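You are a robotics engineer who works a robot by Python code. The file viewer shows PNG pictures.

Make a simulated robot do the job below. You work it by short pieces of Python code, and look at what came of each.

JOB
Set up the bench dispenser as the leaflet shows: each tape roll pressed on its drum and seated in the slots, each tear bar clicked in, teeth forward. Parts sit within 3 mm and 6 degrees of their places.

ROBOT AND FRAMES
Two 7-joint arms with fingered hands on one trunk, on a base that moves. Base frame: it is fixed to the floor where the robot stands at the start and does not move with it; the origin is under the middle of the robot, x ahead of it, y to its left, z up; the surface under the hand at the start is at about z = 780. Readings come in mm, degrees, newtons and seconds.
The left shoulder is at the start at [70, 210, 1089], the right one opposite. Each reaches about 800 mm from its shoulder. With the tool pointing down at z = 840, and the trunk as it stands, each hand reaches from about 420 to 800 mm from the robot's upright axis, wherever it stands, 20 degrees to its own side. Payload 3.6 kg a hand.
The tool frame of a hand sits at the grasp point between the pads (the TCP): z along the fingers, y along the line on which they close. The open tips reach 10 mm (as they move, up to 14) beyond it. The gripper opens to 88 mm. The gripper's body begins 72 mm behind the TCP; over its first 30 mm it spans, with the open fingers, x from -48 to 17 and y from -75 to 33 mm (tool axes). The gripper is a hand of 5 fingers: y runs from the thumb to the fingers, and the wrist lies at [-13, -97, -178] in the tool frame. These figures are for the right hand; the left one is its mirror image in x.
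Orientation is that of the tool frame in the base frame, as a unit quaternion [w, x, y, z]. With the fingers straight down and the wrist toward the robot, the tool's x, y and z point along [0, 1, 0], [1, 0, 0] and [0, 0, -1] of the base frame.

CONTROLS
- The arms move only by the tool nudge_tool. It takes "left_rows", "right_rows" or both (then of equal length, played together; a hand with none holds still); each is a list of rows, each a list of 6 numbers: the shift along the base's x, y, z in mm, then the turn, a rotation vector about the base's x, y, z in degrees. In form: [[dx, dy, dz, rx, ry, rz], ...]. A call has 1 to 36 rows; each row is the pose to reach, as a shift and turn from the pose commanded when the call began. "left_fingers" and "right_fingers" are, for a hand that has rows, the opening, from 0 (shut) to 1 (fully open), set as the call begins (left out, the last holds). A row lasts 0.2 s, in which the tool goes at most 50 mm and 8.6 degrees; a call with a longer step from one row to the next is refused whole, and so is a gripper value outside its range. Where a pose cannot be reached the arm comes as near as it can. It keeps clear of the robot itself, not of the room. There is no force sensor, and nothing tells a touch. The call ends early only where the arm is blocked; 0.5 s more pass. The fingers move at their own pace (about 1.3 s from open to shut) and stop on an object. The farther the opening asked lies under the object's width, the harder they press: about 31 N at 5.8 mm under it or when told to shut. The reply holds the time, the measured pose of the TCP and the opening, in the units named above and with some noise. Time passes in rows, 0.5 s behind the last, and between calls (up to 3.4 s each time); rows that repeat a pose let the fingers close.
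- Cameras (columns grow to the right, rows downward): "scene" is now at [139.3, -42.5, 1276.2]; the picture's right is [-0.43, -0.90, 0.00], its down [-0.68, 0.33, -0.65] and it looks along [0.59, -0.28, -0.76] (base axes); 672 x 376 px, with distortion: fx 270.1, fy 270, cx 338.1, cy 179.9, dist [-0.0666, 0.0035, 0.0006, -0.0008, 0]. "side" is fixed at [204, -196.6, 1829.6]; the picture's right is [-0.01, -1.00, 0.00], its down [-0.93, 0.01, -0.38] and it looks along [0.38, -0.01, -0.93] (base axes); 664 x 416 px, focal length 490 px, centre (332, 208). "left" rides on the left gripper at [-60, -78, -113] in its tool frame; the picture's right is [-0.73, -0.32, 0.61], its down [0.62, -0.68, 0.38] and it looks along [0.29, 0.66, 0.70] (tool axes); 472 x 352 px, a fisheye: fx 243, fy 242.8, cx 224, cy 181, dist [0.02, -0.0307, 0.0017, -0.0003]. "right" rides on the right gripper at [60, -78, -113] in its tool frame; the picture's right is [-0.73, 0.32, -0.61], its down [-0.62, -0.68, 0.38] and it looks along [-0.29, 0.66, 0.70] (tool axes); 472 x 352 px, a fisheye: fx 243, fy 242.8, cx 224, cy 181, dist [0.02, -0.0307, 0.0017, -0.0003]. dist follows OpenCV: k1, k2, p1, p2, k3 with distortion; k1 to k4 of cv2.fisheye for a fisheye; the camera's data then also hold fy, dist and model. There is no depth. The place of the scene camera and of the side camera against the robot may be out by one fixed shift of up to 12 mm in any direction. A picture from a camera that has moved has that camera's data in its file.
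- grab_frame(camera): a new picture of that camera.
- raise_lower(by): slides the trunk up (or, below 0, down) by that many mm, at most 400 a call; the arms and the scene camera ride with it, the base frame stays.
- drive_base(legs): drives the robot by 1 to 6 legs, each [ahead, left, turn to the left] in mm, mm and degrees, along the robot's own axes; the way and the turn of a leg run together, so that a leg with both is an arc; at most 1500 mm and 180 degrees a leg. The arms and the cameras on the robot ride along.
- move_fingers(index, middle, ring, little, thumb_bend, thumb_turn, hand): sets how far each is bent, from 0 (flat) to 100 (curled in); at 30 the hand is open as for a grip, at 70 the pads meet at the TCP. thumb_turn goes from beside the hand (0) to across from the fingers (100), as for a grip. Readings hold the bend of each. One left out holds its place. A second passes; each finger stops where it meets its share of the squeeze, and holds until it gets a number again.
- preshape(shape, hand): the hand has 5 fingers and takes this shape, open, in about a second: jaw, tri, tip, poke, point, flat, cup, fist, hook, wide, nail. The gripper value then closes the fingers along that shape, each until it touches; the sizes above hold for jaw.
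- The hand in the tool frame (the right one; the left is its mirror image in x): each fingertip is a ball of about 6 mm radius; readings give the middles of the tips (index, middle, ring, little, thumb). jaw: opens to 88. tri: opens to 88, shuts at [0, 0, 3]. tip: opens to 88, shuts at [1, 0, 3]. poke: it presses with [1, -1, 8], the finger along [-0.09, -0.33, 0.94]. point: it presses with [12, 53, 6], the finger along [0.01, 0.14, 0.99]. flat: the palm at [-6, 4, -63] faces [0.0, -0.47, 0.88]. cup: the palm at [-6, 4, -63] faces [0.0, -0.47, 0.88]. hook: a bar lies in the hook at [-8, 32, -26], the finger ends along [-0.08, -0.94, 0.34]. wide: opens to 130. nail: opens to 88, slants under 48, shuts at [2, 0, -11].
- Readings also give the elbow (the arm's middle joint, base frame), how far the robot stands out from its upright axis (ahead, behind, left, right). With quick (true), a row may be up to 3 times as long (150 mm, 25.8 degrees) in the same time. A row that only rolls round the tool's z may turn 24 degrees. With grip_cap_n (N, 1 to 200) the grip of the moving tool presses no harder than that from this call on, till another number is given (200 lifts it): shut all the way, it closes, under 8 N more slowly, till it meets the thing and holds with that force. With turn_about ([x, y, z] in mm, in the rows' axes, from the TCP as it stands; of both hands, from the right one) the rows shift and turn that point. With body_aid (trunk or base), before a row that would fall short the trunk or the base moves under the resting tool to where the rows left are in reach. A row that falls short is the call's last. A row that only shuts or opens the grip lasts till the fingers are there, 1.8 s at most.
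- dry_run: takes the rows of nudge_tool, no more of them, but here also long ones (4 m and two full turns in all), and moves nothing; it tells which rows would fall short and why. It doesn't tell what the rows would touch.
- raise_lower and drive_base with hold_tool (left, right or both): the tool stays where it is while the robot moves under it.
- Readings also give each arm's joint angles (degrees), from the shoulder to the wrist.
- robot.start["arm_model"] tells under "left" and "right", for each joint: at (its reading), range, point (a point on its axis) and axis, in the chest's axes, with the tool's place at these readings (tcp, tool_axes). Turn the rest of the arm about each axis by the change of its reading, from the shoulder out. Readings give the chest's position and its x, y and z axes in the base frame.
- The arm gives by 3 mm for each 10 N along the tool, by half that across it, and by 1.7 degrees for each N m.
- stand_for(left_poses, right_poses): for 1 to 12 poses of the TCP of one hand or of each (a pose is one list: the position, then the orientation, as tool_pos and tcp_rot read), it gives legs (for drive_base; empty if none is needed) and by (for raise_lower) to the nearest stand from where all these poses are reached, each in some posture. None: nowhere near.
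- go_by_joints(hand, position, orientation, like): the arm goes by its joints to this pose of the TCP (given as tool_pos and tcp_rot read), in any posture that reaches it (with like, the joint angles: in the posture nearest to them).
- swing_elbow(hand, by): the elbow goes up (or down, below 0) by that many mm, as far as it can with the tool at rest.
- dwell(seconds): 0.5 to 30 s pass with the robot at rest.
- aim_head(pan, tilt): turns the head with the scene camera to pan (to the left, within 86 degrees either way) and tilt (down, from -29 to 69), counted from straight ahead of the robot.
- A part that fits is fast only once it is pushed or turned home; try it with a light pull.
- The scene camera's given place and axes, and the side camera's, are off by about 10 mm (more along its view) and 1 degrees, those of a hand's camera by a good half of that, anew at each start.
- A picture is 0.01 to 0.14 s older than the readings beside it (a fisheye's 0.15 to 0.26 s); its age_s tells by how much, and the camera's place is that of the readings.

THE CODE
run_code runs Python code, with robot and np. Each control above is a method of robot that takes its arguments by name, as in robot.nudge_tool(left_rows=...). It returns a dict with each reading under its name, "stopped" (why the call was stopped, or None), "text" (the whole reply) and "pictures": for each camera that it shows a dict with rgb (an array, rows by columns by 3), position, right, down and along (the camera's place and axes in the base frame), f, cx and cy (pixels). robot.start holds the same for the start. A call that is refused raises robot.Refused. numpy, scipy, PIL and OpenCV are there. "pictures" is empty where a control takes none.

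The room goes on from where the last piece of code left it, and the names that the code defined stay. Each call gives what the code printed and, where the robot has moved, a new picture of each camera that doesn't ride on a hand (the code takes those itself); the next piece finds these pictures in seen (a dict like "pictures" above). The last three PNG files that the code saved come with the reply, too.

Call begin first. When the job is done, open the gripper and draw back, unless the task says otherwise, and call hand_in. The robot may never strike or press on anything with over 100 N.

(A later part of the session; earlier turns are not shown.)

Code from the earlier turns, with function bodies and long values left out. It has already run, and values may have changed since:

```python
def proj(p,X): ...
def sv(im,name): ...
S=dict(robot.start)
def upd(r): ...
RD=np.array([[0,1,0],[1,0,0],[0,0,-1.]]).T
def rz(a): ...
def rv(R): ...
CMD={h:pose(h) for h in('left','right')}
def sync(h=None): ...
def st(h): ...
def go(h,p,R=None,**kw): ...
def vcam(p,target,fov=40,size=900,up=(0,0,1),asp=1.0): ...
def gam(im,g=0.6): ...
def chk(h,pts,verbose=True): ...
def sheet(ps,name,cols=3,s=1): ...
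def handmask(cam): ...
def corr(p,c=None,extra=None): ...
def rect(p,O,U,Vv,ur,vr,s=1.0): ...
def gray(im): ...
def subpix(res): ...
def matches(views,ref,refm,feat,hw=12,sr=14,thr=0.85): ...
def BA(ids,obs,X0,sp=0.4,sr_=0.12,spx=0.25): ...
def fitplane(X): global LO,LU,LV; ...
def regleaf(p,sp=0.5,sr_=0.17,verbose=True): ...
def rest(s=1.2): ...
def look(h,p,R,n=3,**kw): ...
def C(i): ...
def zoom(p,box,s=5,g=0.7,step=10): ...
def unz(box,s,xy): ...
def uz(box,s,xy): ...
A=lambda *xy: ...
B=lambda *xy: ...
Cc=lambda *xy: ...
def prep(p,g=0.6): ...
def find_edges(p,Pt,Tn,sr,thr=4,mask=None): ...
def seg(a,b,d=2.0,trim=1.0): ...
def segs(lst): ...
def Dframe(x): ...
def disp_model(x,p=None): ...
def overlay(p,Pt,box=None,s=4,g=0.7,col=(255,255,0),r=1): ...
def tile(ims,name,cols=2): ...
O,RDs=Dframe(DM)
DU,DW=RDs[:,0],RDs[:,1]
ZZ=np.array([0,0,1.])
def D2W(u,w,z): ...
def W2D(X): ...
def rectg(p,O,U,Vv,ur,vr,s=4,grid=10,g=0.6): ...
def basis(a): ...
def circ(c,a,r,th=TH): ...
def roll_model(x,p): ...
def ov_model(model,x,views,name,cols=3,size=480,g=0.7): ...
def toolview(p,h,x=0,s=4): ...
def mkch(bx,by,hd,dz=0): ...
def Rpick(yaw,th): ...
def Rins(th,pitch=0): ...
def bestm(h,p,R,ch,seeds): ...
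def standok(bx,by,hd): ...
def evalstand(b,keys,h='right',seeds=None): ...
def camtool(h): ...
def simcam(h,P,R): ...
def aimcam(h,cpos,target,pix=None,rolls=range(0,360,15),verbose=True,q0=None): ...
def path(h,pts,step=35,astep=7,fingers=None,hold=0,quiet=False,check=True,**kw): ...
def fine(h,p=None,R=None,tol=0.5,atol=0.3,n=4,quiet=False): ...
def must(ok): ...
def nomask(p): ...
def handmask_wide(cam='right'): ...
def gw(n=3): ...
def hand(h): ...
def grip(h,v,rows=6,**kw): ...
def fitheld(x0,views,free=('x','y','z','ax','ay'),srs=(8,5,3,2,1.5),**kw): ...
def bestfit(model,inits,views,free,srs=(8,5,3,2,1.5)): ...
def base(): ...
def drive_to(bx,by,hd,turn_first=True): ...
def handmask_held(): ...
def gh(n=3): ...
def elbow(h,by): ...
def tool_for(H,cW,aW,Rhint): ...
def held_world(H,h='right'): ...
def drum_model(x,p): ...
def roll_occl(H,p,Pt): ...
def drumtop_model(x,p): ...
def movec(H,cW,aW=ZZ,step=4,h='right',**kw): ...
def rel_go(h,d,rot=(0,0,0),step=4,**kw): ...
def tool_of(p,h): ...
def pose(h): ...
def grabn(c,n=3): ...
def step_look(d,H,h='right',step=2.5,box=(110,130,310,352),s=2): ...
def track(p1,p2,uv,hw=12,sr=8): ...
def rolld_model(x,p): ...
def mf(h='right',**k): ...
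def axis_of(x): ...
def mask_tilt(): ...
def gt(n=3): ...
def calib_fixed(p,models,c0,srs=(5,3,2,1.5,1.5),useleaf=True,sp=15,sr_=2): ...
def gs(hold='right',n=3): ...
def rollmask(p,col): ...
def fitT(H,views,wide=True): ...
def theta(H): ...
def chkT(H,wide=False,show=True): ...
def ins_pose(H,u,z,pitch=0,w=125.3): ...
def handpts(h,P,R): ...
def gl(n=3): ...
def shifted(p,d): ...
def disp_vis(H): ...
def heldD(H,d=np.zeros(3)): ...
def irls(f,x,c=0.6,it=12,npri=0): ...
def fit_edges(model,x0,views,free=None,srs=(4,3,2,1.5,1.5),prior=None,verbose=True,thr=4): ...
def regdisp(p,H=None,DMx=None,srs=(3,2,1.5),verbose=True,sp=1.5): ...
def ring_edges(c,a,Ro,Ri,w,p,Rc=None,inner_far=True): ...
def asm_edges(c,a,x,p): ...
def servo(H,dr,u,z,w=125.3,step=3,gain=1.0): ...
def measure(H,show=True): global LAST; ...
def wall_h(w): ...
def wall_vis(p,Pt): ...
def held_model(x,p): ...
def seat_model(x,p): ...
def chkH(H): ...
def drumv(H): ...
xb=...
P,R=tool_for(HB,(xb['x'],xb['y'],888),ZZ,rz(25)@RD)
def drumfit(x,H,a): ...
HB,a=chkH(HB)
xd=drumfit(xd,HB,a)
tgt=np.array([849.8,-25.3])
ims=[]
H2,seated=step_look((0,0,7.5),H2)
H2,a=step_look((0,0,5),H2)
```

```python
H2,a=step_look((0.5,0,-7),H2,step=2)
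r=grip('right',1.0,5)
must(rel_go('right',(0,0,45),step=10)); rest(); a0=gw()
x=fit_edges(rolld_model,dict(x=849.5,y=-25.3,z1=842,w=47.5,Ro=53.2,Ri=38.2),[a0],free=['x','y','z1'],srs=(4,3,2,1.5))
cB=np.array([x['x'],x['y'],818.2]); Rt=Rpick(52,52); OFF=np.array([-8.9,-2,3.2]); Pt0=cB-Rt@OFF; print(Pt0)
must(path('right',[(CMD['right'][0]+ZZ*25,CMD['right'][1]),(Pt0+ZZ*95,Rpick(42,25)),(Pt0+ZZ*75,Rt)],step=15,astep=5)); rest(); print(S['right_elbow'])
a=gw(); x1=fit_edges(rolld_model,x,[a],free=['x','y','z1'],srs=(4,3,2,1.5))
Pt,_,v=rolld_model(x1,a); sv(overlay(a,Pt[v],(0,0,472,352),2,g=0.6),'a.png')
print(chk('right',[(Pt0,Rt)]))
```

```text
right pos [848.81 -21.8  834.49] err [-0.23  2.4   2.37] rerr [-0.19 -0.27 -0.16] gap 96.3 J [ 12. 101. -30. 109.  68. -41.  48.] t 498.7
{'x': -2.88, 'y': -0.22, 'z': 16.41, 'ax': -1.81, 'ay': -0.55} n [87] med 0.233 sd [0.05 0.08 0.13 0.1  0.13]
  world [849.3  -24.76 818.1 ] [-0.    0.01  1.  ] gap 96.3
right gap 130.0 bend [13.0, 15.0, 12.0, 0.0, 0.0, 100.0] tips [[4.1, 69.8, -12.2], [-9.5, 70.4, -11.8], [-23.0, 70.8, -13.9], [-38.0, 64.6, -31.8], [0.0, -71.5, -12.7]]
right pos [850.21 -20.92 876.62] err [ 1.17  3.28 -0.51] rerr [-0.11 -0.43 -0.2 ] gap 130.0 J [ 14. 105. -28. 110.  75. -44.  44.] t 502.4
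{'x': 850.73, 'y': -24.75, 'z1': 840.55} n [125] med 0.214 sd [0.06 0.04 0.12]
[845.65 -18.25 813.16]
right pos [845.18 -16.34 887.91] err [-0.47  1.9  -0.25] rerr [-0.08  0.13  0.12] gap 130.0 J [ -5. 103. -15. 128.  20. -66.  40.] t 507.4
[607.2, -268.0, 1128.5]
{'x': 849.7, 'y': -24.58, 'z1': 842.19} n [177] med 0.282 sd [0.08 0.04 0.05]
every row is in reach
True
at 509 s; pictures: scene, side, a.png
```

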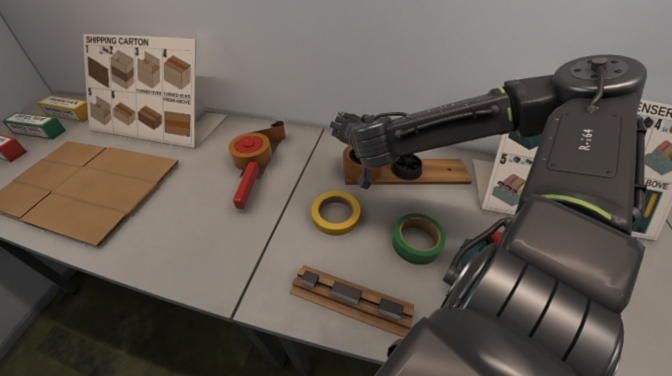

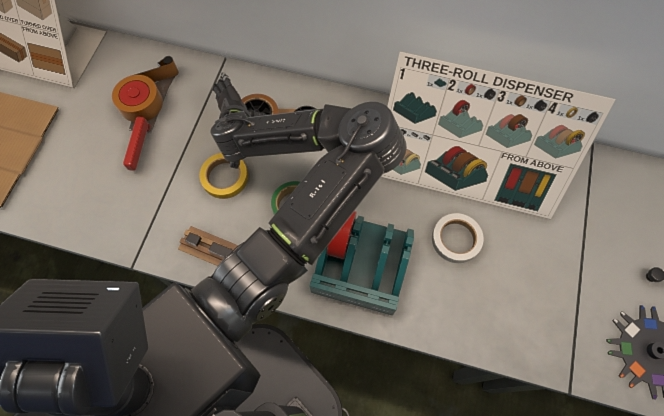

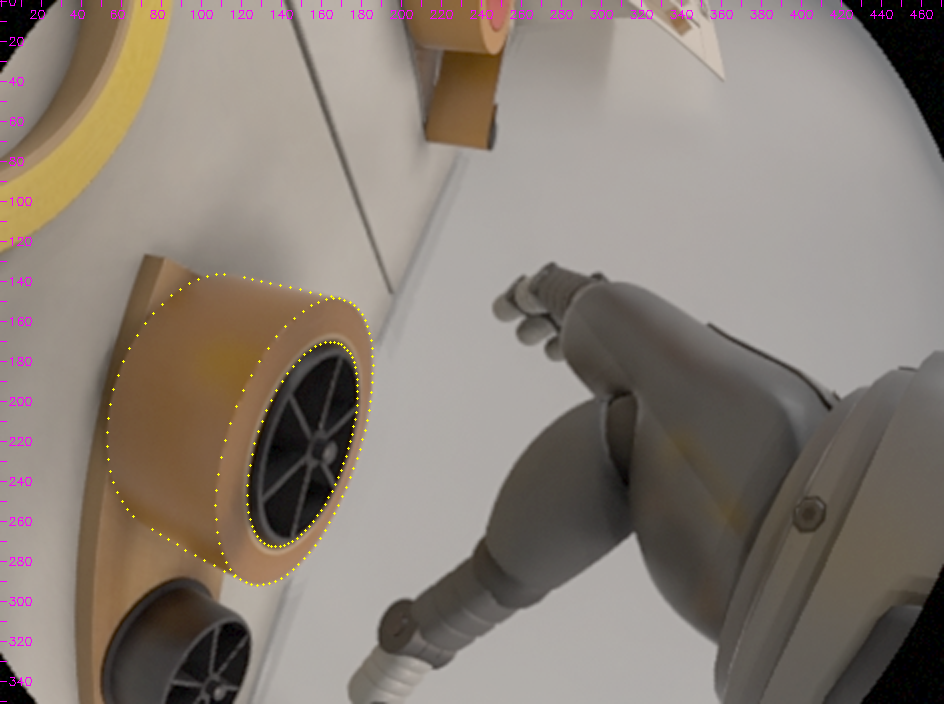

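```python
cB=np.array([850,-24.7,818.2]); Pt0=cB-Rt@OFF
def goto_true(h,p,R=None,**kw):
    P,Rm=pose(h); R=Rm if R is None else R
    return go(h,CMD[h][0]+np.array(p)-P,R@Rm.T@CMD[h][1],**kw)
must(goto_true('right',Pt0+ZZ*25,Rt,step=8)); rest(); print(pose('right')[0]-Pt0)
must(goto_true('right',Pt0+ZZ*10,Rt,step=4)); rest(); print(pose('right')[0]-Pt0)
must(goto_true('right',Pt0+ZZ*1,Rt,step=3)); rest(); print(pose('right')[0]-Pt0,rv(pose('right')[1]@Rt.T))
a=gt(); P,R=pose('right'); c=R.T@(cB-P)
HT=dict(x=c[0],y=c[1],z=c[2],ax=0,ay=0,az=0,a0=tuple(R.T@ZZ),Ro=53.3,Ri=38.2,w=47.6,drum=True,Rf=42.1,Rd=33.9)
ims=[]; HT,a=chkT(HT); tile(ims,'a.png',1)
```

```text
right pos [845.66 -18.09 839.28] err [0.18 1.92 0.95] rerr [-0.    0.06  0.28] gap 130.0 J [-10.  90. -13. 126.  11. -68.  35.] t 510.7
[ 0.73 -0.02 26.08]
right pos [844.39 -17.5  822.22] err [-0.37  2.48 -0.04] rerr [-0.07  0.12  0.28] gap 130.0 J [-12.  85. -11. 124.   8. -68.  32.] t 513.4
[-0.64  0.43  9.72]
right pos [843.73 -17.98 815.53] err [-1.67  2.44  2.  ] rerr [0.07 0.07 0.33] gap 130.0 J [-12.  83. -12. 124.   7. -68.  31.] t 515.5
[-0.25  1.57  2.47] [ 0.12 -0.1   0.13]
  held [-8.79 -2.94  3.45] theta [52.15  0.97] world [849.28 -23.96 820.42] [0.01 0.01 1.  ] gap 129.9
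at 517 s; pictures: scene, side, a.png
```

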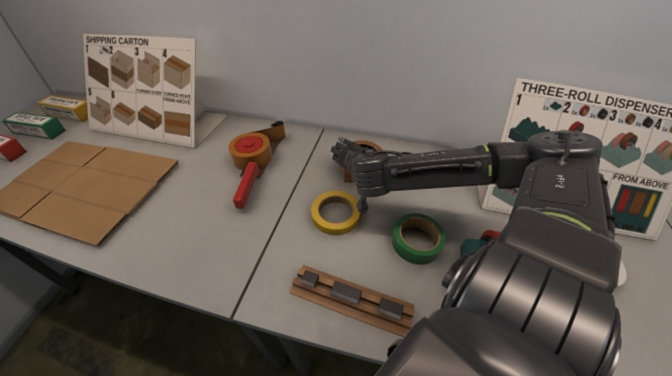

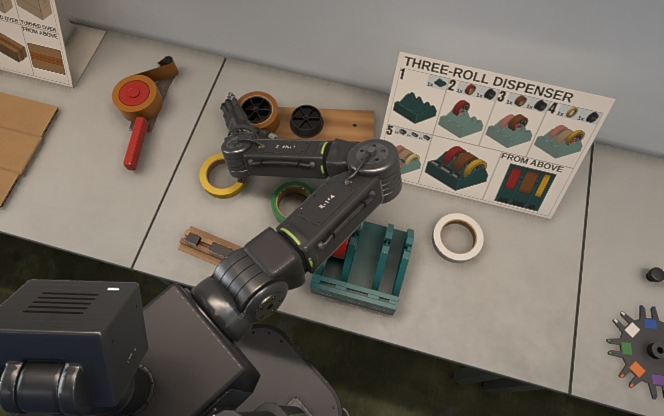

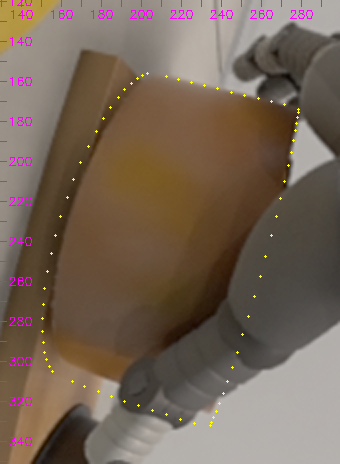

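```python
def fitM(H,views,dy=(0,3,-3),dz=(0,4),day=(0,),srs=(6,4,3,2,1.5)):
    return bestfit(held_model,[dict(H,y=H['y']+y,z=H['z']+z,ay=H['ay']+t) for y in dy for z in dz for t in day],views,('x','y','z','ax','ay'),srs=srs)
a=gt(5); HT=fitM(HT,[a],dy=(0,3,6),dz=(0,3,6)); print(theta(HT),*held_world(HT))
Pt,_,v=held_model(HT,a); sv(overlay(a,Pt[v],(120,120,310,352),4,g=0.5),'a.png')
```

```text
41.2 {'x': -11.86, 'y': 2.5, 'z': 7.38, 'ax': -0.5, 'ay': -0.28}
41.2 {'x': -11.87, 'y': 2.5, 'z': 7.36, 'ax': -0.51, 'ay': -0.3}
(np.float64(51.72760691817568), np.float64(-0.35025286874334255)) [856.56 -22.72 820.44] [-0.01 -0.    1.  ]
at 517 s; pictures: a.png
```

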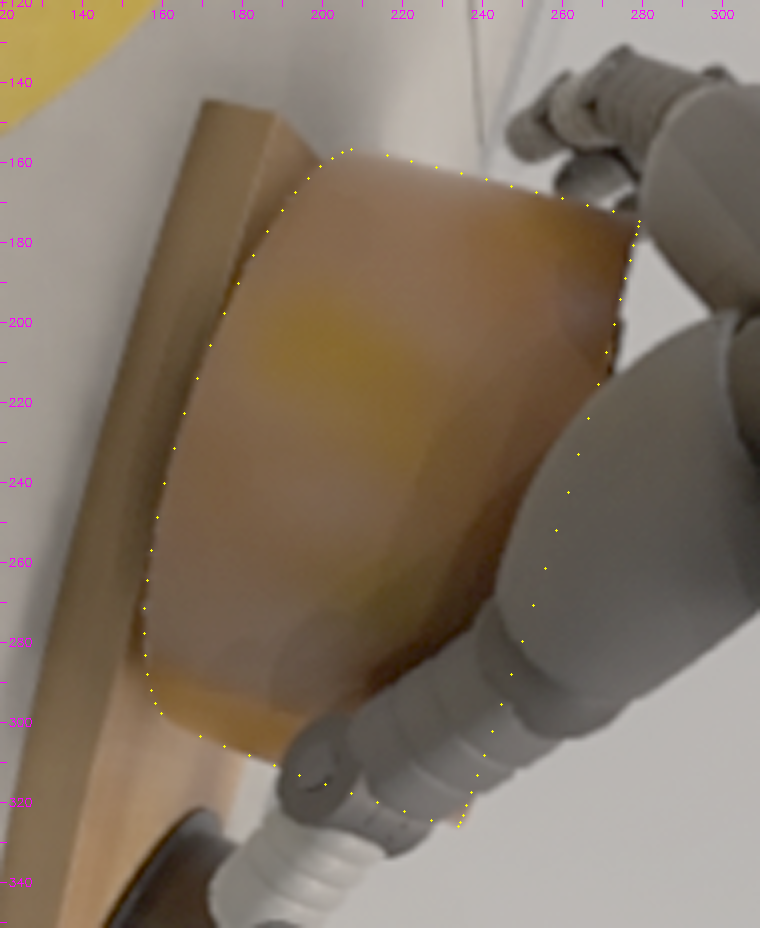

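```python
ims=[]
def chkM(H,**k):
    a=gt(); 
    inits=[dict(H,y=H['y']+y,z=H['z']+z,ay=H['ay']+t) for y,z,t in k.get('d',((0,0,0),(-3,0,0),(0,3,0),(0,0,5),(0,0,-5),(-3,3,0)))]
    out=[]
    for x0 in inits:
        x=fit_edges(held_model,x0,[a],free=['x','y','z','ax','ay'],srs=(6,4,3,2,1.5),verbose=False)
        Pt,Tn,v=held_model(x,a); E,n,ok=find_edges(a,Pt,Tn,1.5); ok&=v; d=((proj(a,Pt)-E)*n).sum(1)[ok]; out.append((np.exp(-d**2/0.8).sum(),x))
    s,H=max(out,key=lambda o:o[0])
    print('  score',round(s),'held',np.array([H['x'],H['y'],H['z']]),'theta',np.array(theta(H)),'world',*held_world(H),'gap',S['right_finger_gap'])
    Pt,_,v=held_model(H,a); ims.append(overlay(a,Pt[v],(120,120,310,352),2,g=0.6)); return H,a
r=grip('right',0.95,3)
mf(index=70,middle=70,ring=70,thumb_bend=70,little=0); rest(1.0); hand('right'); HT,a=chkM(HT)
mf(index=70,middle=70,ring=70,thumb_bend=70); rest(1.0); hand('right'); HT,a=chkM(HT)
must(rel_go('right',(0,0,6),step=2)); rest(1.5); hand('right'); HT,a=chkM(HT)
tile(ims,'a.png',3)
```

```text
right gap 124.6 bend [16.0, 18.0, 15.0, 4.0, 0.0, 100.0] tips [[4.2, 66.3, -10.4], [-9.1, 66.8, -7.4], [-23.5, 67.6, -11.5], [-38.0, 63.1, -29.5], [0.0, -68.5, -9.6]]
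right gap 93.7 bend [26.0, 23.0, 22.0, 0.0, 0.0, 100.0] tips [[8.3, 55.3, -0.8], [-10.4, 59.4, -0.3], [-25.1, 59.5, -4.0], [-45.1, 63.7, -30.6], [-10.0, -50.9, -0.8]]
right gap 93.7 bend [26.0, 23.0, 22.0, 0.0, 0.0, 100.0] tips [[8.3, 55.3, -0.8], [-10.4, 59.4, -0.3], [-25.1, 59.5, -4.0], [-45.1, 63.7, -30.6], [-10.0, -50.9, -0.8]]
  score 37 held [-15.34   3.81  10.48] theta [50.47 -0.48] world [861.44 -26.03 818.25] [-0.03  0.01  1.  ] gap 93.7
right gap 96.7 bend [32.0, 28.0, 28.0, 0.0, 2.0, 100.0] tips [[6.2, 49.1, 0.3], [-11.2, 52.7, 1.5], [-25.4, 53.3, -1.8], [-45.1, 63.7, -30.6], [-12.0, -60.4, -5.4]]
right gap 96.0 bend [33.0, 28.0, 28.0, 0.0, 1.0, 100.0] tips [[6.2, 49.1, 0.3], [-11.9, 53.8, 2.1], [-26.3, 53.0, -1.7], [-45.1, 63.7, -30.6], [-11.4, -61.3, -4.6]]
  score 36 held [-15.76  -4.48  10.46] theta [51.02  0.48] world [856.52 -31.27 820.55] [-0.01  0.01  1.  ] gap 96.0
right pos [846.21 -17.93 818.55] err [ 0.81  2.49 -0.98] rerr [0.14 0.13 0.34] gap 96.0 J [-12.  85. -11. 124.   8. -68.  32.] t 523.8
right gap 95.9 bend [33.0, 28.0, 28.0, 0.0, 1.0, 100.0] tips [[6.2, 49.1, 0.3], [-10.6, 51.3, 1.8], [-24.9, 53.1, -1.1], [-45.1, 63.7, -30.6], [-11.4, -61.3, -4.6]]
  score 40 held [-14.86  -4.73  10.77] theta [51.72  0.43] world [857.22 -32.61 823.64] [0.   0.01 1.  ] gap 95.9
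at 525 s; pictures: scene, side, a.png
```

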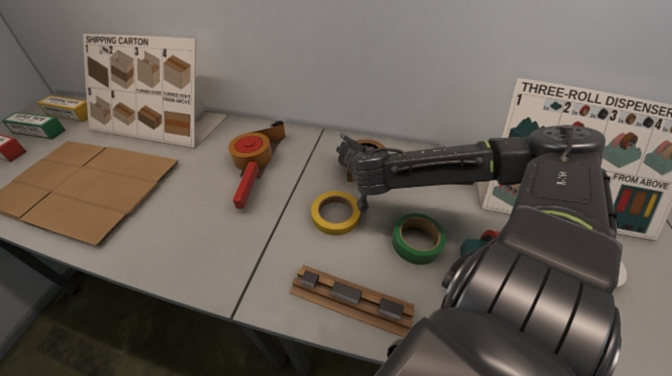

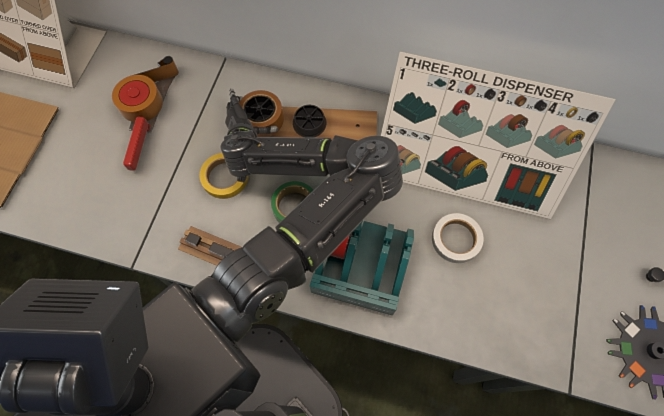

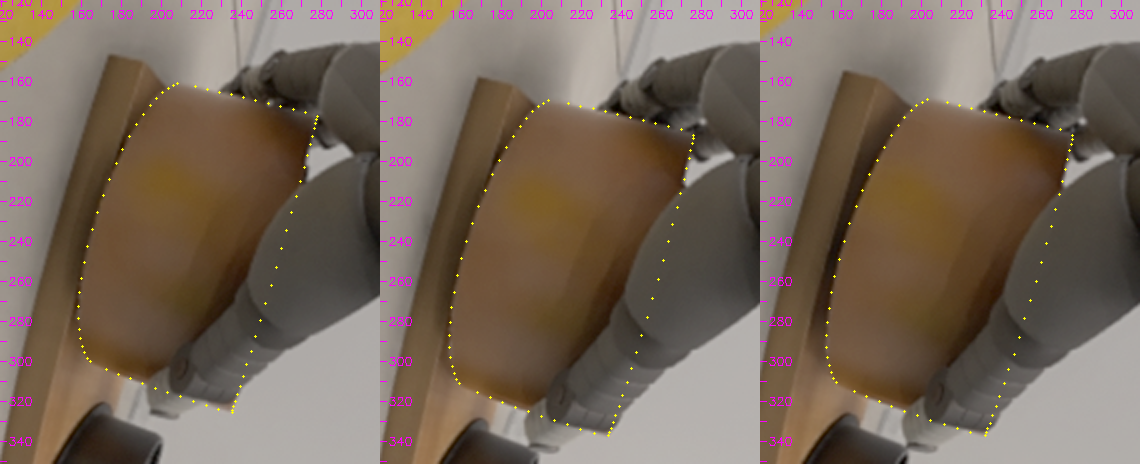

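```python
ims=[]
must(rel_go('right',(0,0,12),step=3)); rest(1.5); hand('right'); HT,a=chkM(HT)
rest(3); HT,a=chkM(HT)
P,R=CMD['right']
must(path('right',[(P+ZZ*12,R),(P,R),(P+ZZ*12,R),(P,R)],step=12)); rest(); HT,a=chkM(HT); hand('right')
tile(ims,'a.png',3)
```

```text
right pos [845.97 -19.69 830.57] err [ 0.58  0.74 -0.96] rerr [0.05 0.21 0.33] gap 96.3 J [-13.  89. -10. 125.  10. -68.  35.] t 527.3
right gap 96.3 bend [33.0, 29.0, 28.0, 0.0, 1.0, 100.0] tips [[6.2, 49.1, 0.3], [-10.6, 51.3, 1.8], [-24.9, 53.1, -1.1], [-45.1, 63.7, -30.6], [-11.4, -61.3, -4.6]]
  score 42 held [-15.23  -4.77  10.82] theta [51.22  0.63] world [857.17 -34.56 835.95] [-0.    0.02  1.  ] gap 96.3
  score 42 held [-15.23  -4.78  10.81] theta [51.23  0.64] world [857.26 -34.57 835.95] [-0.    0.02  1.  ] gap 96.3
right pos [845.1  -17.58 830.5 ] err [-0.29  2.84 -1.02] rerr [0.12 0.15 0.36] gap 95.9 J [-20.  86.  -2. 125.  10. -68.  31.] t 533.2
  score 42 held [-15.1   -4.82  10.99] theta [51.49  0.74] world [856.26 -32.22 835.53] [0.   0.01 1.  ] gap 95.9
right gap 95.9 bend [33.0, 29.0, 29.0, 0.0, 1.0, 100.0] tips [[5.9, 49.4, 2.1], [-10.6, 51.3, 1.8], [-25.2, 52.1, -1.0], [-45.1, 63.7, -30.6], [-11.4, -61.3, -4.6]]
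at 534 s; pictures: scene, side, a.png
```

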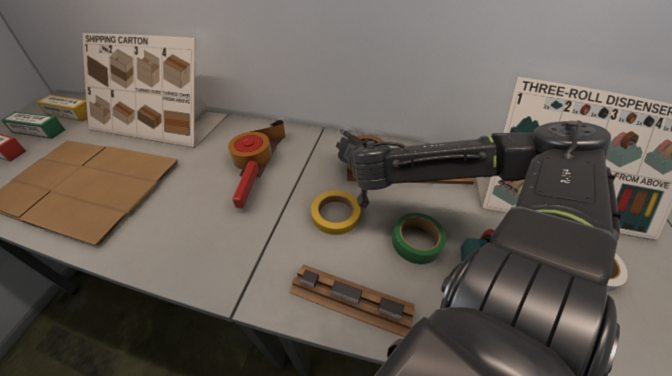

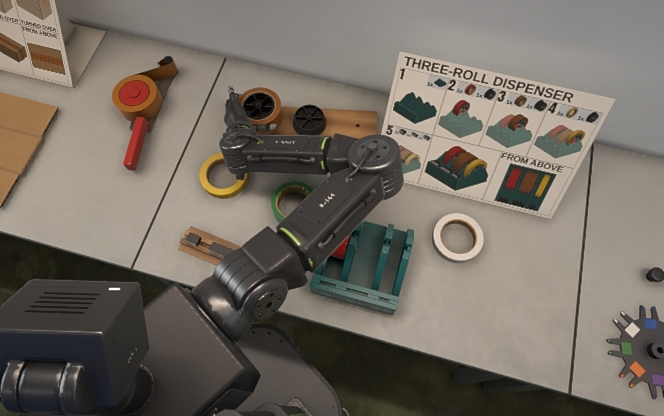

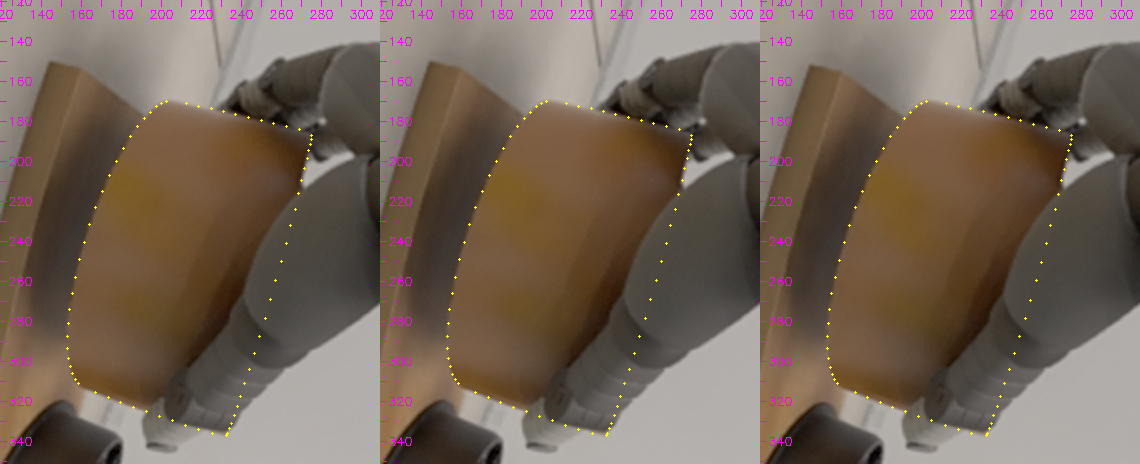

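```python
ims=[]
must(rel_go('right',(0,0,45),step=8))
must(go('right',(815,-60,920),Rpick(38,22),step=12,astep=4)); rest(); HT,a=chkM(HT)
must(go('right',(775,-60,965),Rpick(28,-15),step=14,astep=4)); rest(); HT,a=chkM(HT)
r=upd(robot.raise_lower(by=45)); print(r['stopped']); rest(); sync(); st('right')
r=drive_to(60,90,-5,turn_first=False); st('right'); HT,a=chkM(HT)
upd(robot.aim_head(pan=-30,tilt=48))
tile(ims,'a.png',3)
print(chk('right',[ins_pose(HT,97,975),ins_pose(HT,97,853)]))
```

```text
right pos [846.68 -17.56 876.15] err [ 1.28  2.86 -0.38] rerr [0.06 0.18 0.3 ] gap 95.8 J [ -9. 103. -14. 128.  18. -65.  43.] t 536.1
right pos [815.23 -58.25 919.85] err [ 0.23  1.75 -0.15] rerr [-0.07 -0.08 -0.15] gap 95.4 J [ 15. 125. -34. 126.  60. -38.  47.] t 538.7
  score 39 held [-15.12  -5.83  11.42] theta [51.93  1.12] world [822.09 -76.37 915.04] [ 0.32 -0.38  0.87] gap 95.4
right pos [773.48 -57.83 965.81] err [-1.52  2.17  0.81] rerr [-0.   -0.06  0.13] gap 94.6 J [ 40. 127. -51. 120. 118. -34.  15.] t 543.0
  score 40 held [-16.89  -5.53  11.27] theta [49.72  1.69] world [774.94 -72.19 950.45] [ 0.45 -0.78  0.43] gap 94.6
None
right pos [ 774.77  -57.53 1010.65] err [0. 0. 0.] rerr [0. 0. 0.] gap 94.6 J [ 39. 127. -51. 120. 119. -33.  15.] t 546.6
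stopped None [62.5 90.5 -5.6] ['stands out: [512.0, 267.0, 548.0, 558.0]']
right pos [ 387.24 -410.68 1010.64] err [0. 0. 0.] rerr [0. 0. 0.] gap 94.5 J [ 39. 127. -51. 120. 119. -33.  15.] t 551.2
  score 44 held [-17.48  -5.36  11.65] theta [49.34  1.82] world [ 377.5  -421.92  994.88] [-0.27 -0.86  0.43] gap 94.5
every row is in reach
True
at 552 s; pictures: scene, side, a.png
```

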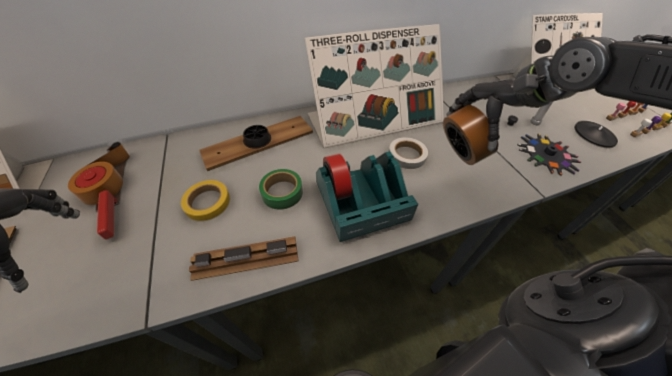

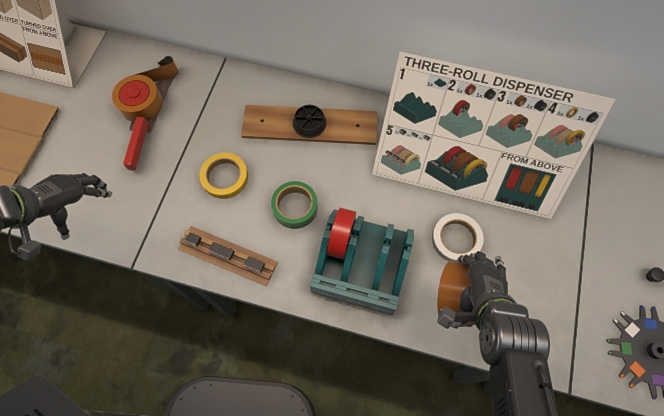

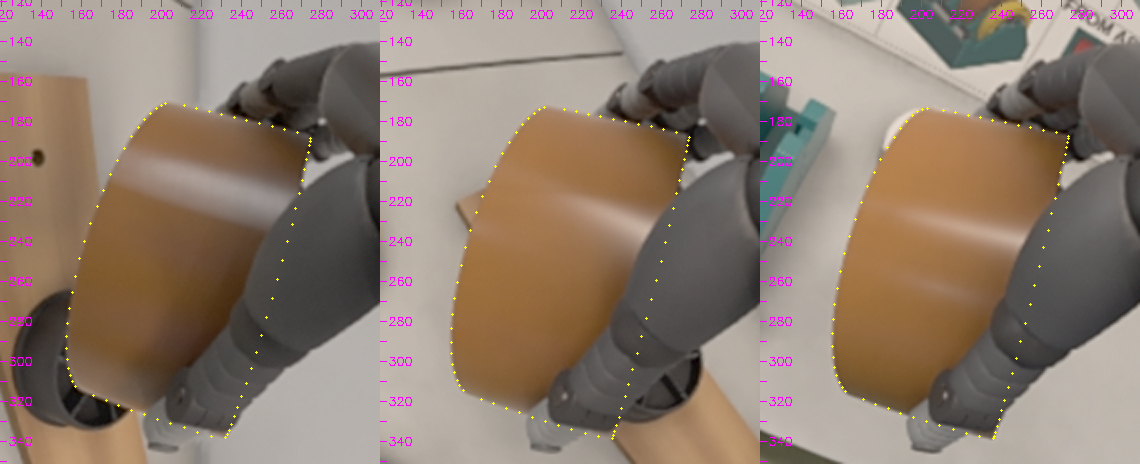

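```python
ims=[]
P,R=ins_pose(HT,97.2,975)
must(go('right',P,R,step=14,astep=3)); rest(); HT,a=chkM(HT)
SEATED=[dict(u=35.3,Ro=52.2,w=40)]
def seated_vis(p,Pt):
    A_=W2D(Pt); c=W2D(p['position']); s=np.linspace(0,0.9,150)[None,:,None]; Q=A_[:,None,:]+(c-A_)[:,None,:]*s; vis=np.ones(len(Pt),bool)
    for r_ in SEATED: vis&=~((np.abs(Q[...,0]-r_['u'])<r_['w']/2)&(np.hypot(Q[...,1]-125.3,Q[...,2]-853)<r_['Ro']+1.5)).any(1)
    return vis
def held_model(x,p):
    P,R=p.get('holder',p.get('tool')); Pt,Tn,v=asm_edges(P+R@np.array([x['x'],x['y'],x['z']]),R@axis_of(x),x,p)
    k=(id(p),round(x['x']),round(x['y']),round(x['z']),round(x['ax']),round(x['ay']),p.get('id'))
    if k not in VC: VC[k]=wall_vis(p,Pt)&seated_vis(p,Pt)
    return Pt,Tn,v&VC[k]
VC={}
def disp_vis(H):
    def model(x,p):
        Pt,Tn,v=disp_model(x,p); v=v&seated_vis(p,Pt)
        if H is not None: v=v&roll_occl(dict(H,Ri=0),p,Pt)
        return Pt,Tn,v
    return model
for cp in [D2W(-80,30,1020),D2W(-60,0,1010)]:
    o=aimcam('left',cp,D2W(70,125,895),pix=(340,120),verbose=False)
    for m,P,R,q in o[:6]: print(round(m),np.round(q),{k:tuple(np.round(W2D(v)).astype(int).tolist()) for k,v in handpts('left',P,R).items()})
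    print()
for z in (975,853): print('right',{k:tuple(np.round(W2D(v)).astype(int).tolist()) for k,v in handpts('right',*ins_pose(HT,97,z)).items()})
```

```text
right pos [ 527.85 -277.86  995.99] err [-0.18 -0.21  0.77] rerr [ 0.15 -0.13  0.12] gap 93.7 J [  6.  97.  -9. 115. 101. -32.  47.] t 556.6
  score 42 held [-19.01  -5.93  11.14] theta [46.38  2.96] world [ 520.   -282.84  974.59] [-0.26 -0.96  0.05] gap 93.7
36 [ 81.  13. -97. 102.  65. -43. 135.] {'idx': (-31, 73, 856), 'lit': (-63, 45, 835), 'thumb': (-15, -13, 927), 'palmL': (-108, 24, 875), 'cam': (-90, 32, 1032), 'wrist': (-173, -18, 1022)}
34 [ 83.  11. -92.  91.  59. -47.  75.] {'idx': (-46, 158, 903), 'lit': (-91, 167, 894), 'thumb': (-77, 49, 900), 'palmL': (-130, 141, 937), 'cam': (-84, 26, 1035), 'wrist': (-179, 32, 1053)}
33 [ 85.  10. -93.  89.  58. -44.  63.] {'idx': (-38, 172, 923), 'lit': (-82, 188, 922), 'thumb': (-86, 71, 905), 'palmL': (-120, 161, 964), 'cam': (-83, 24, 1034), 'wrist': (-174, 40, 1065)}
33 [ 80.  13. -91.  94.  60. -48.  88.] {'idx': (-49, 140, 885), 'lit': (-94, 140, 870), 'thumb': (-64, 29, 899), 'palmL': (-134, 116, 913), 'cam': (-85, 28, 1035), 'wrist': (-182, 22, 1041)}
32 [  98.    9. -115.   99.   69.  -28.  131.] {'idx': (-42, 96, 860), 'lit': (-80, 77, 840), 'thumb': (-32, -4, 913), 'palmL': (-123, 56, 881), 'cam': (-88, 31, 1033), 'wrist': (-179, -4, 1026)}
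32 [  99.    9. -115.   97.   69.  -29.  116.] {'idx': (-48, 119, 870), 'lit': (-90, 109, 852), 'thumb': (-49, 11, 904), 'palmL': (-132, 87, 894), 'cam': (-87, 30, 1034), 'wrist': (-182, 9, 1032)}

32 [  92.    9. -109.  104.   44.  -45.  140.] {'idx': (-44, 104, 868), 'lit': (-84, 89, 848), 'thumb': (-27, -5, 893), 'palmL': (-121, 57, 888), 'cam': (-66, -2, 1024), 'wrist': (-157, -38, 1020)}
31 [  95.    8. -110.  103.   44.  -45.  127.] {'idx': (-48, 123, 884), 'lit': (-93, 117, 869), 'thumb': (-45, 10, 889), 'palmL': (-128, 84, 909), 'cam': (-65, -4, 1024), 'wrist': (-159, -26, 1030)}
31 [  90.   10. -102.  101.   42.  -50.  106.] {'idx': (-48, 140, 903), 'lit': (-94, 142, 895), 'thumb': (-61, 28, 891), 'palmL': (-128, 108, 935), 'cam': (-63, -5, 1024), 'wrist': (-158, -16, 1042)}
29 [ 92.   6. -98.  96.  36. -51.  64.] {'idx': (-16, 166, 966), 'lit': (-55, 185, 984), 'thumb': (-85, 85, 926), 'palmL': (-87, 145, 1022), 'cam': (-61, -11, 1021), 'wrist': (-138, -3, 1080)}
29 [ 102.    6. -113.   99.   41.  -43.  104.] {'idx': (-42, 153, 924), 'lit': (-88, 163, 924), 'thumb': (-73, 48, 899), 'palmL': (-121, 126, 964), 'cam': (-62, -7, 1024), 'wrist': (-154, -9, 1055)}
28 [ 79.  11. -97. 106.  43. -53. 143.] {'idx': (-34, 83, 856), 'lit': (-68, 60, 834), 'thumb': (-8, -18, 901), 'palmL': (-107, 29, 873), 'cam': (-68, -1, 1023), 'wrist': (-152, -50, 1013)}

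right {'idx': (89, 188, 998), 'lit': (131, 184, 977), 'thumb': (87, 75, 995), 'palmL': (172, 147, 1010), 'cam': (124, 50, 1124), 'wrist': (218, 28, 1116)}
right {'idx': (89, 188, 876), 'lit': (131, 184, 855), 'thumb': (87, 75, 873), 'palmL': (172, 147, 888), 'cam': (124, 50, 1002), 'wrist': (218, 28, 994)}
at 558 s; pictures: scene, side
```

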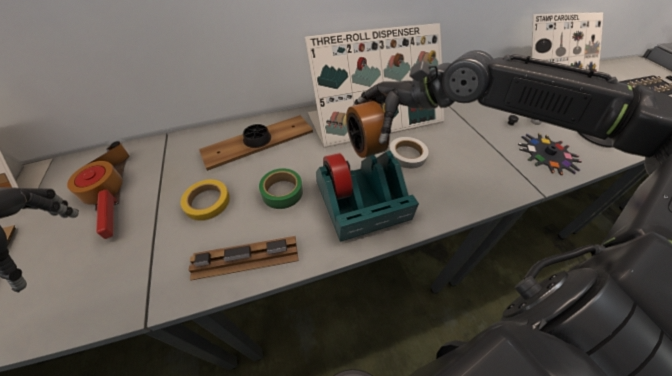

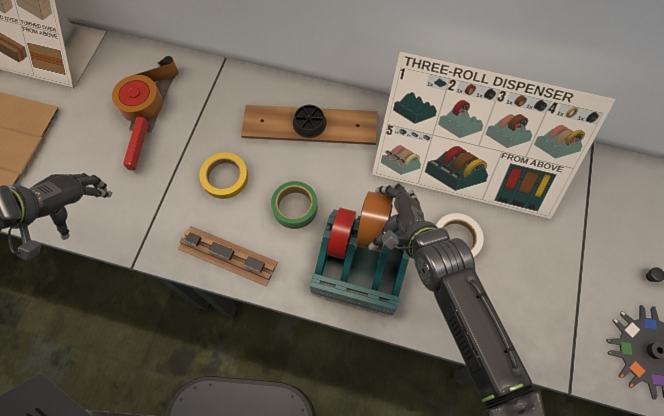

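```python
o=aimcam('left',D2W(-80,30,1020),D2W(70,125,895),pix=(340,120),verbose=False); m,PL,RL,q=o[2]
must(path('left',[(PL+ZZ*50-DU*40,RL),(PL,RL)],step=30))
DR0=RDs@np.array([-0.6,-0.3,0])
must(movec(HT,D2W(97.2,125.3,945),DU,step=6,astep=2,quiet=True)); rest()
HT,dr,c,ang=measure(HT)
HT,dr,c,ang=servo(HT,dr,97.2,933)
tile(LAST,'a.png')
```

```text
left pos [ 564.05 -125.52  915.78] err [ 0.18 -0.08  0.52] rerr [ 0.13 -0.08 -0.14] gap 87.5 J [ 102.    6. -113.   90.   63.  -29.   78.] t 561.5
D [ 97.92 125.   943.75] yaw,tilt [0.53 1.09] | held [-20.    -5.83  12.21] [45.22  3.57] | reg [-0.24  0.27 -0.04] [-0.1  -0.22 -0.76] med 0.24 err [ 1.47 -0.69  0.59] gap 93.3
D [ 97.   126.32 932.69] yaw,tilt [0.22 0.89] | held [-20.07  -6.02  11.76] [44.78  3.79] | reg [-0.36 -0.25  0.13] [-0.09 -0.19 -0.78] med 0.26 err [ 0.85  0.99 -0.18] gap 93.2
at 567 s; pictures: scene, side, a.png
```

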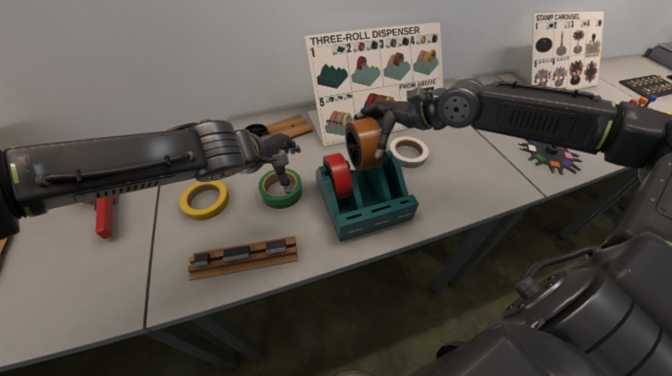

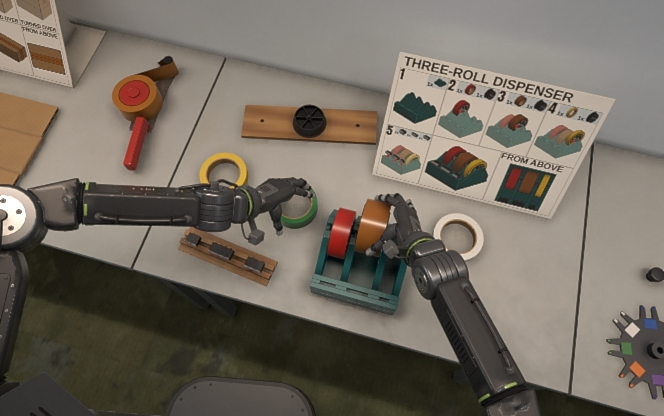

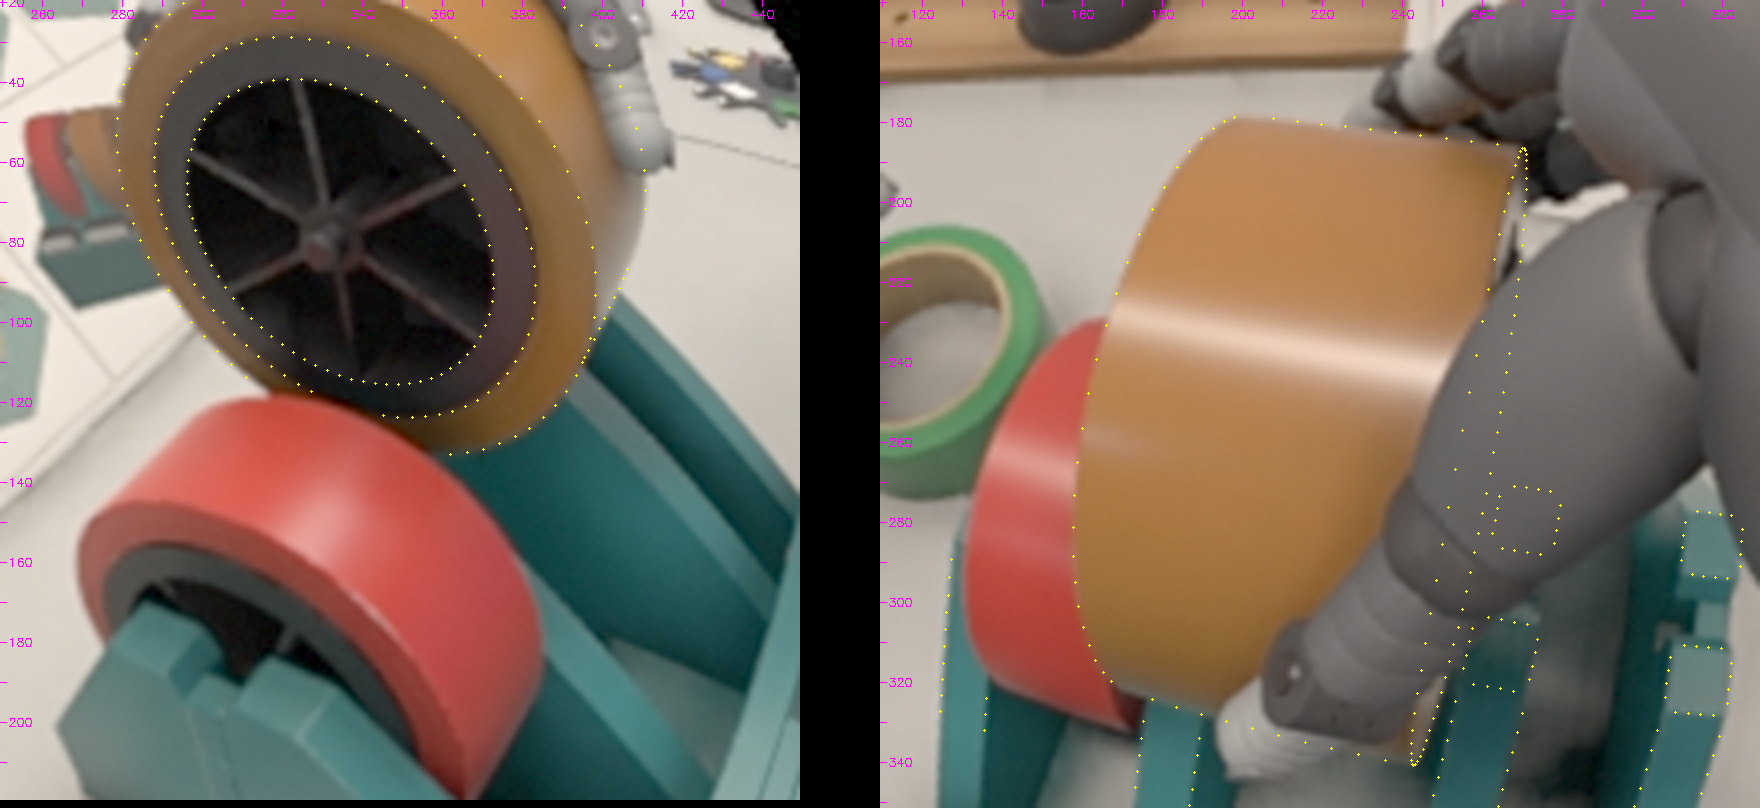

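```python
for z in (920,911,902,890):
    Hp=HT
    HT,dr,c,ang=servo(HT,dr,97.5,z,step=2.5,gain=0.7)
    if c[2]-z>3 or abs(HT['z']-Hp['z'])>1.5: print('held up?'); break
tile(LAST,'a.png')
```

```text
D [ 97.91 122.99 918.64] yaw,tilt [1.43 2.81] | held [-22.09  -7.73  11.65] [42.09  4.94] | reg [-0.06 -0.1   0.4 ] [-0.01 -0.14 -0.82] med 0.32 err [-0.25  0.14 -0.49] gap 92.2
D [ 99.09 123.4  910.48] yaw,tilt [0.74 1.91] | held [-22.89  -8.13  11.94] [41.16  5.45] | reg [-0.71 -0.45  0.13] [-0.02 -0.19 -0.8 ] med 0.31 err [ 1.54 -0.22  0.01] gap 92.2
D [ 97.5  125.21 906.64] yaw,tilt [-0.05  3.45] | held [-22.2   -8.62  11.2 ] [38.27  5.28] | reg [-0.81 -0.54  0.11] [ 0.   -0.22 -0.86] med 0.35 err [1.13 0.73 3.7 ] gap 92.2
held up?
at 575 s; pictures: scene, side, a.png
```

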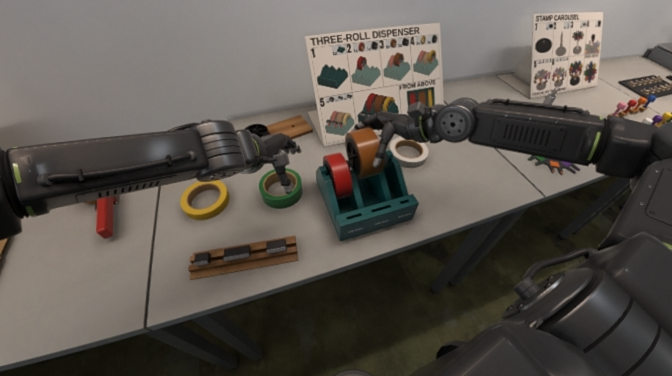

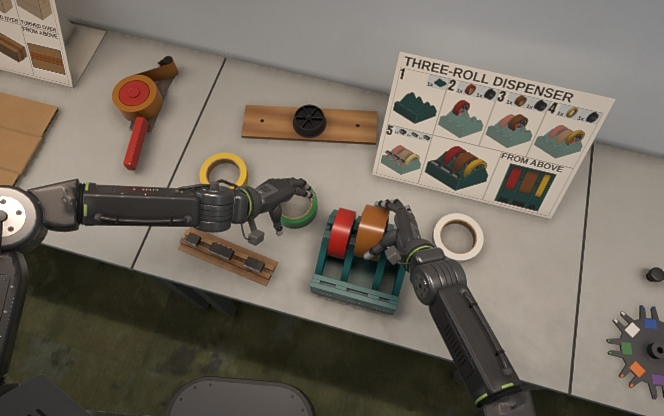

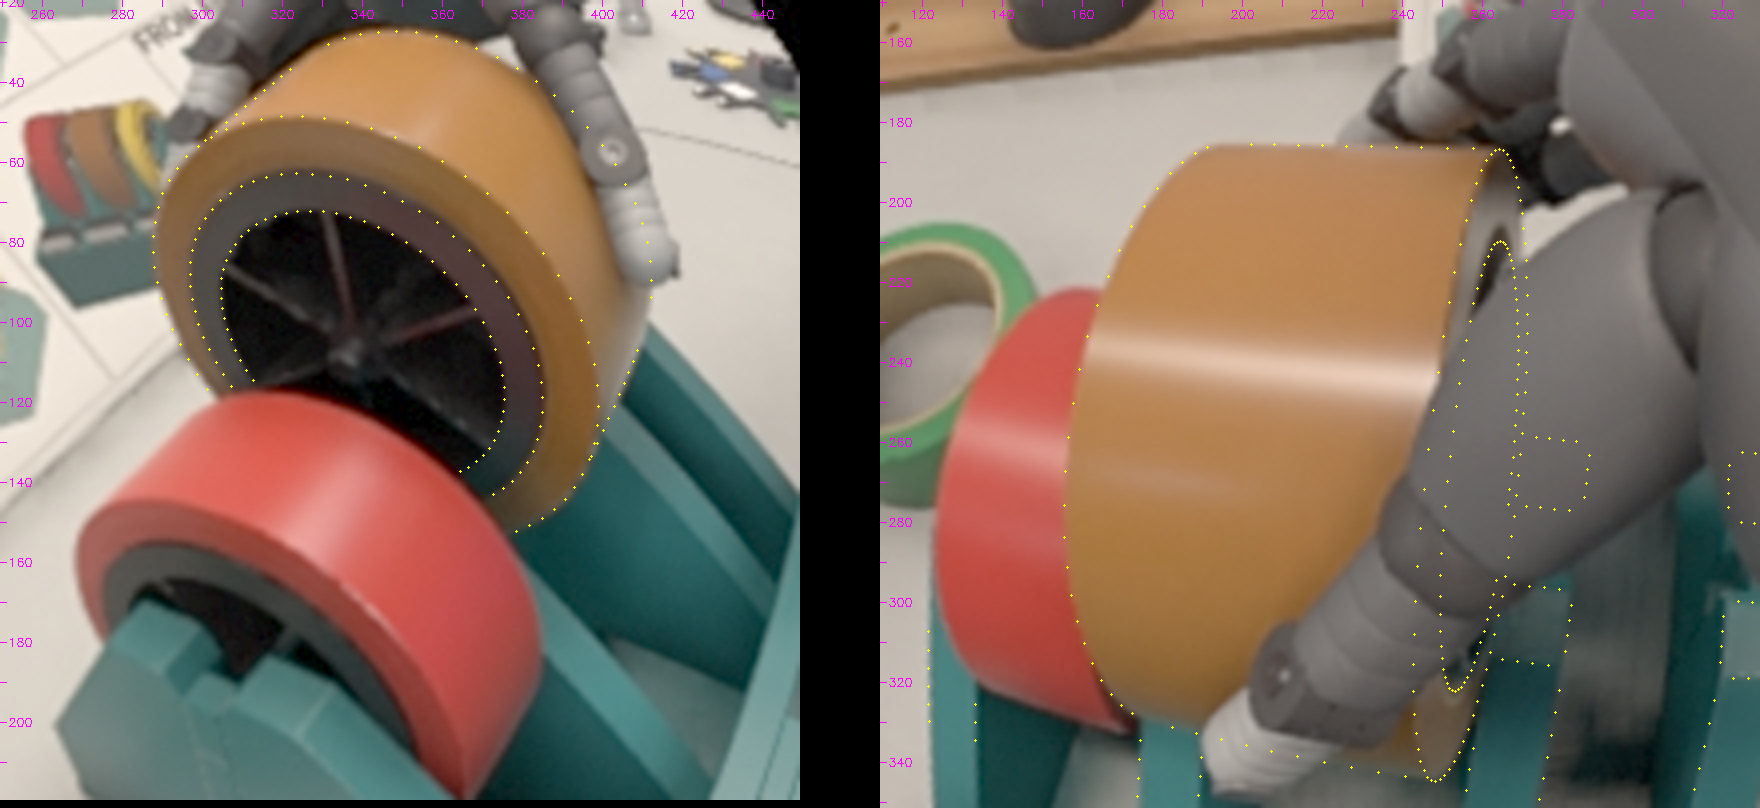

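```python
HT,dr,c,ang=servo(HT,dr,96.7,914,step=2.5,gain=0.8)
print('right',{k:tuple(np.round(W2D(v)).astype(int).tolist()) for k,v in handpts('right',*ins_pose(HT,97,853)).items()})
print('bottom u',c[0]+38*np.sin(np.radians(ang[1])))
tile(LAST,'a.png')
```

```text
D [ 98.24 125.3  907.8 ] yaw,tilt [0.77 0.54] | held [-24.2   -8.01  11.59] [38.25  6.09] | reg [-0.7  -0.09  0.09] [ 0.5  -0.53 -0.06] med 0.33 err [ 1.47 -0.15 -0.68] gap 91.7
right {'idx': (93, 190, 882), 'lit': (132, 184, 855), 'thumb': (84, 77, 878), 'palmL': (174, 145, 882), 'cam': (138, 49, 1001), 'wrist': (229, 22, 979)}
bottom u 98.59558632982038
at 577 s; pictures: scene, side, a.png
```

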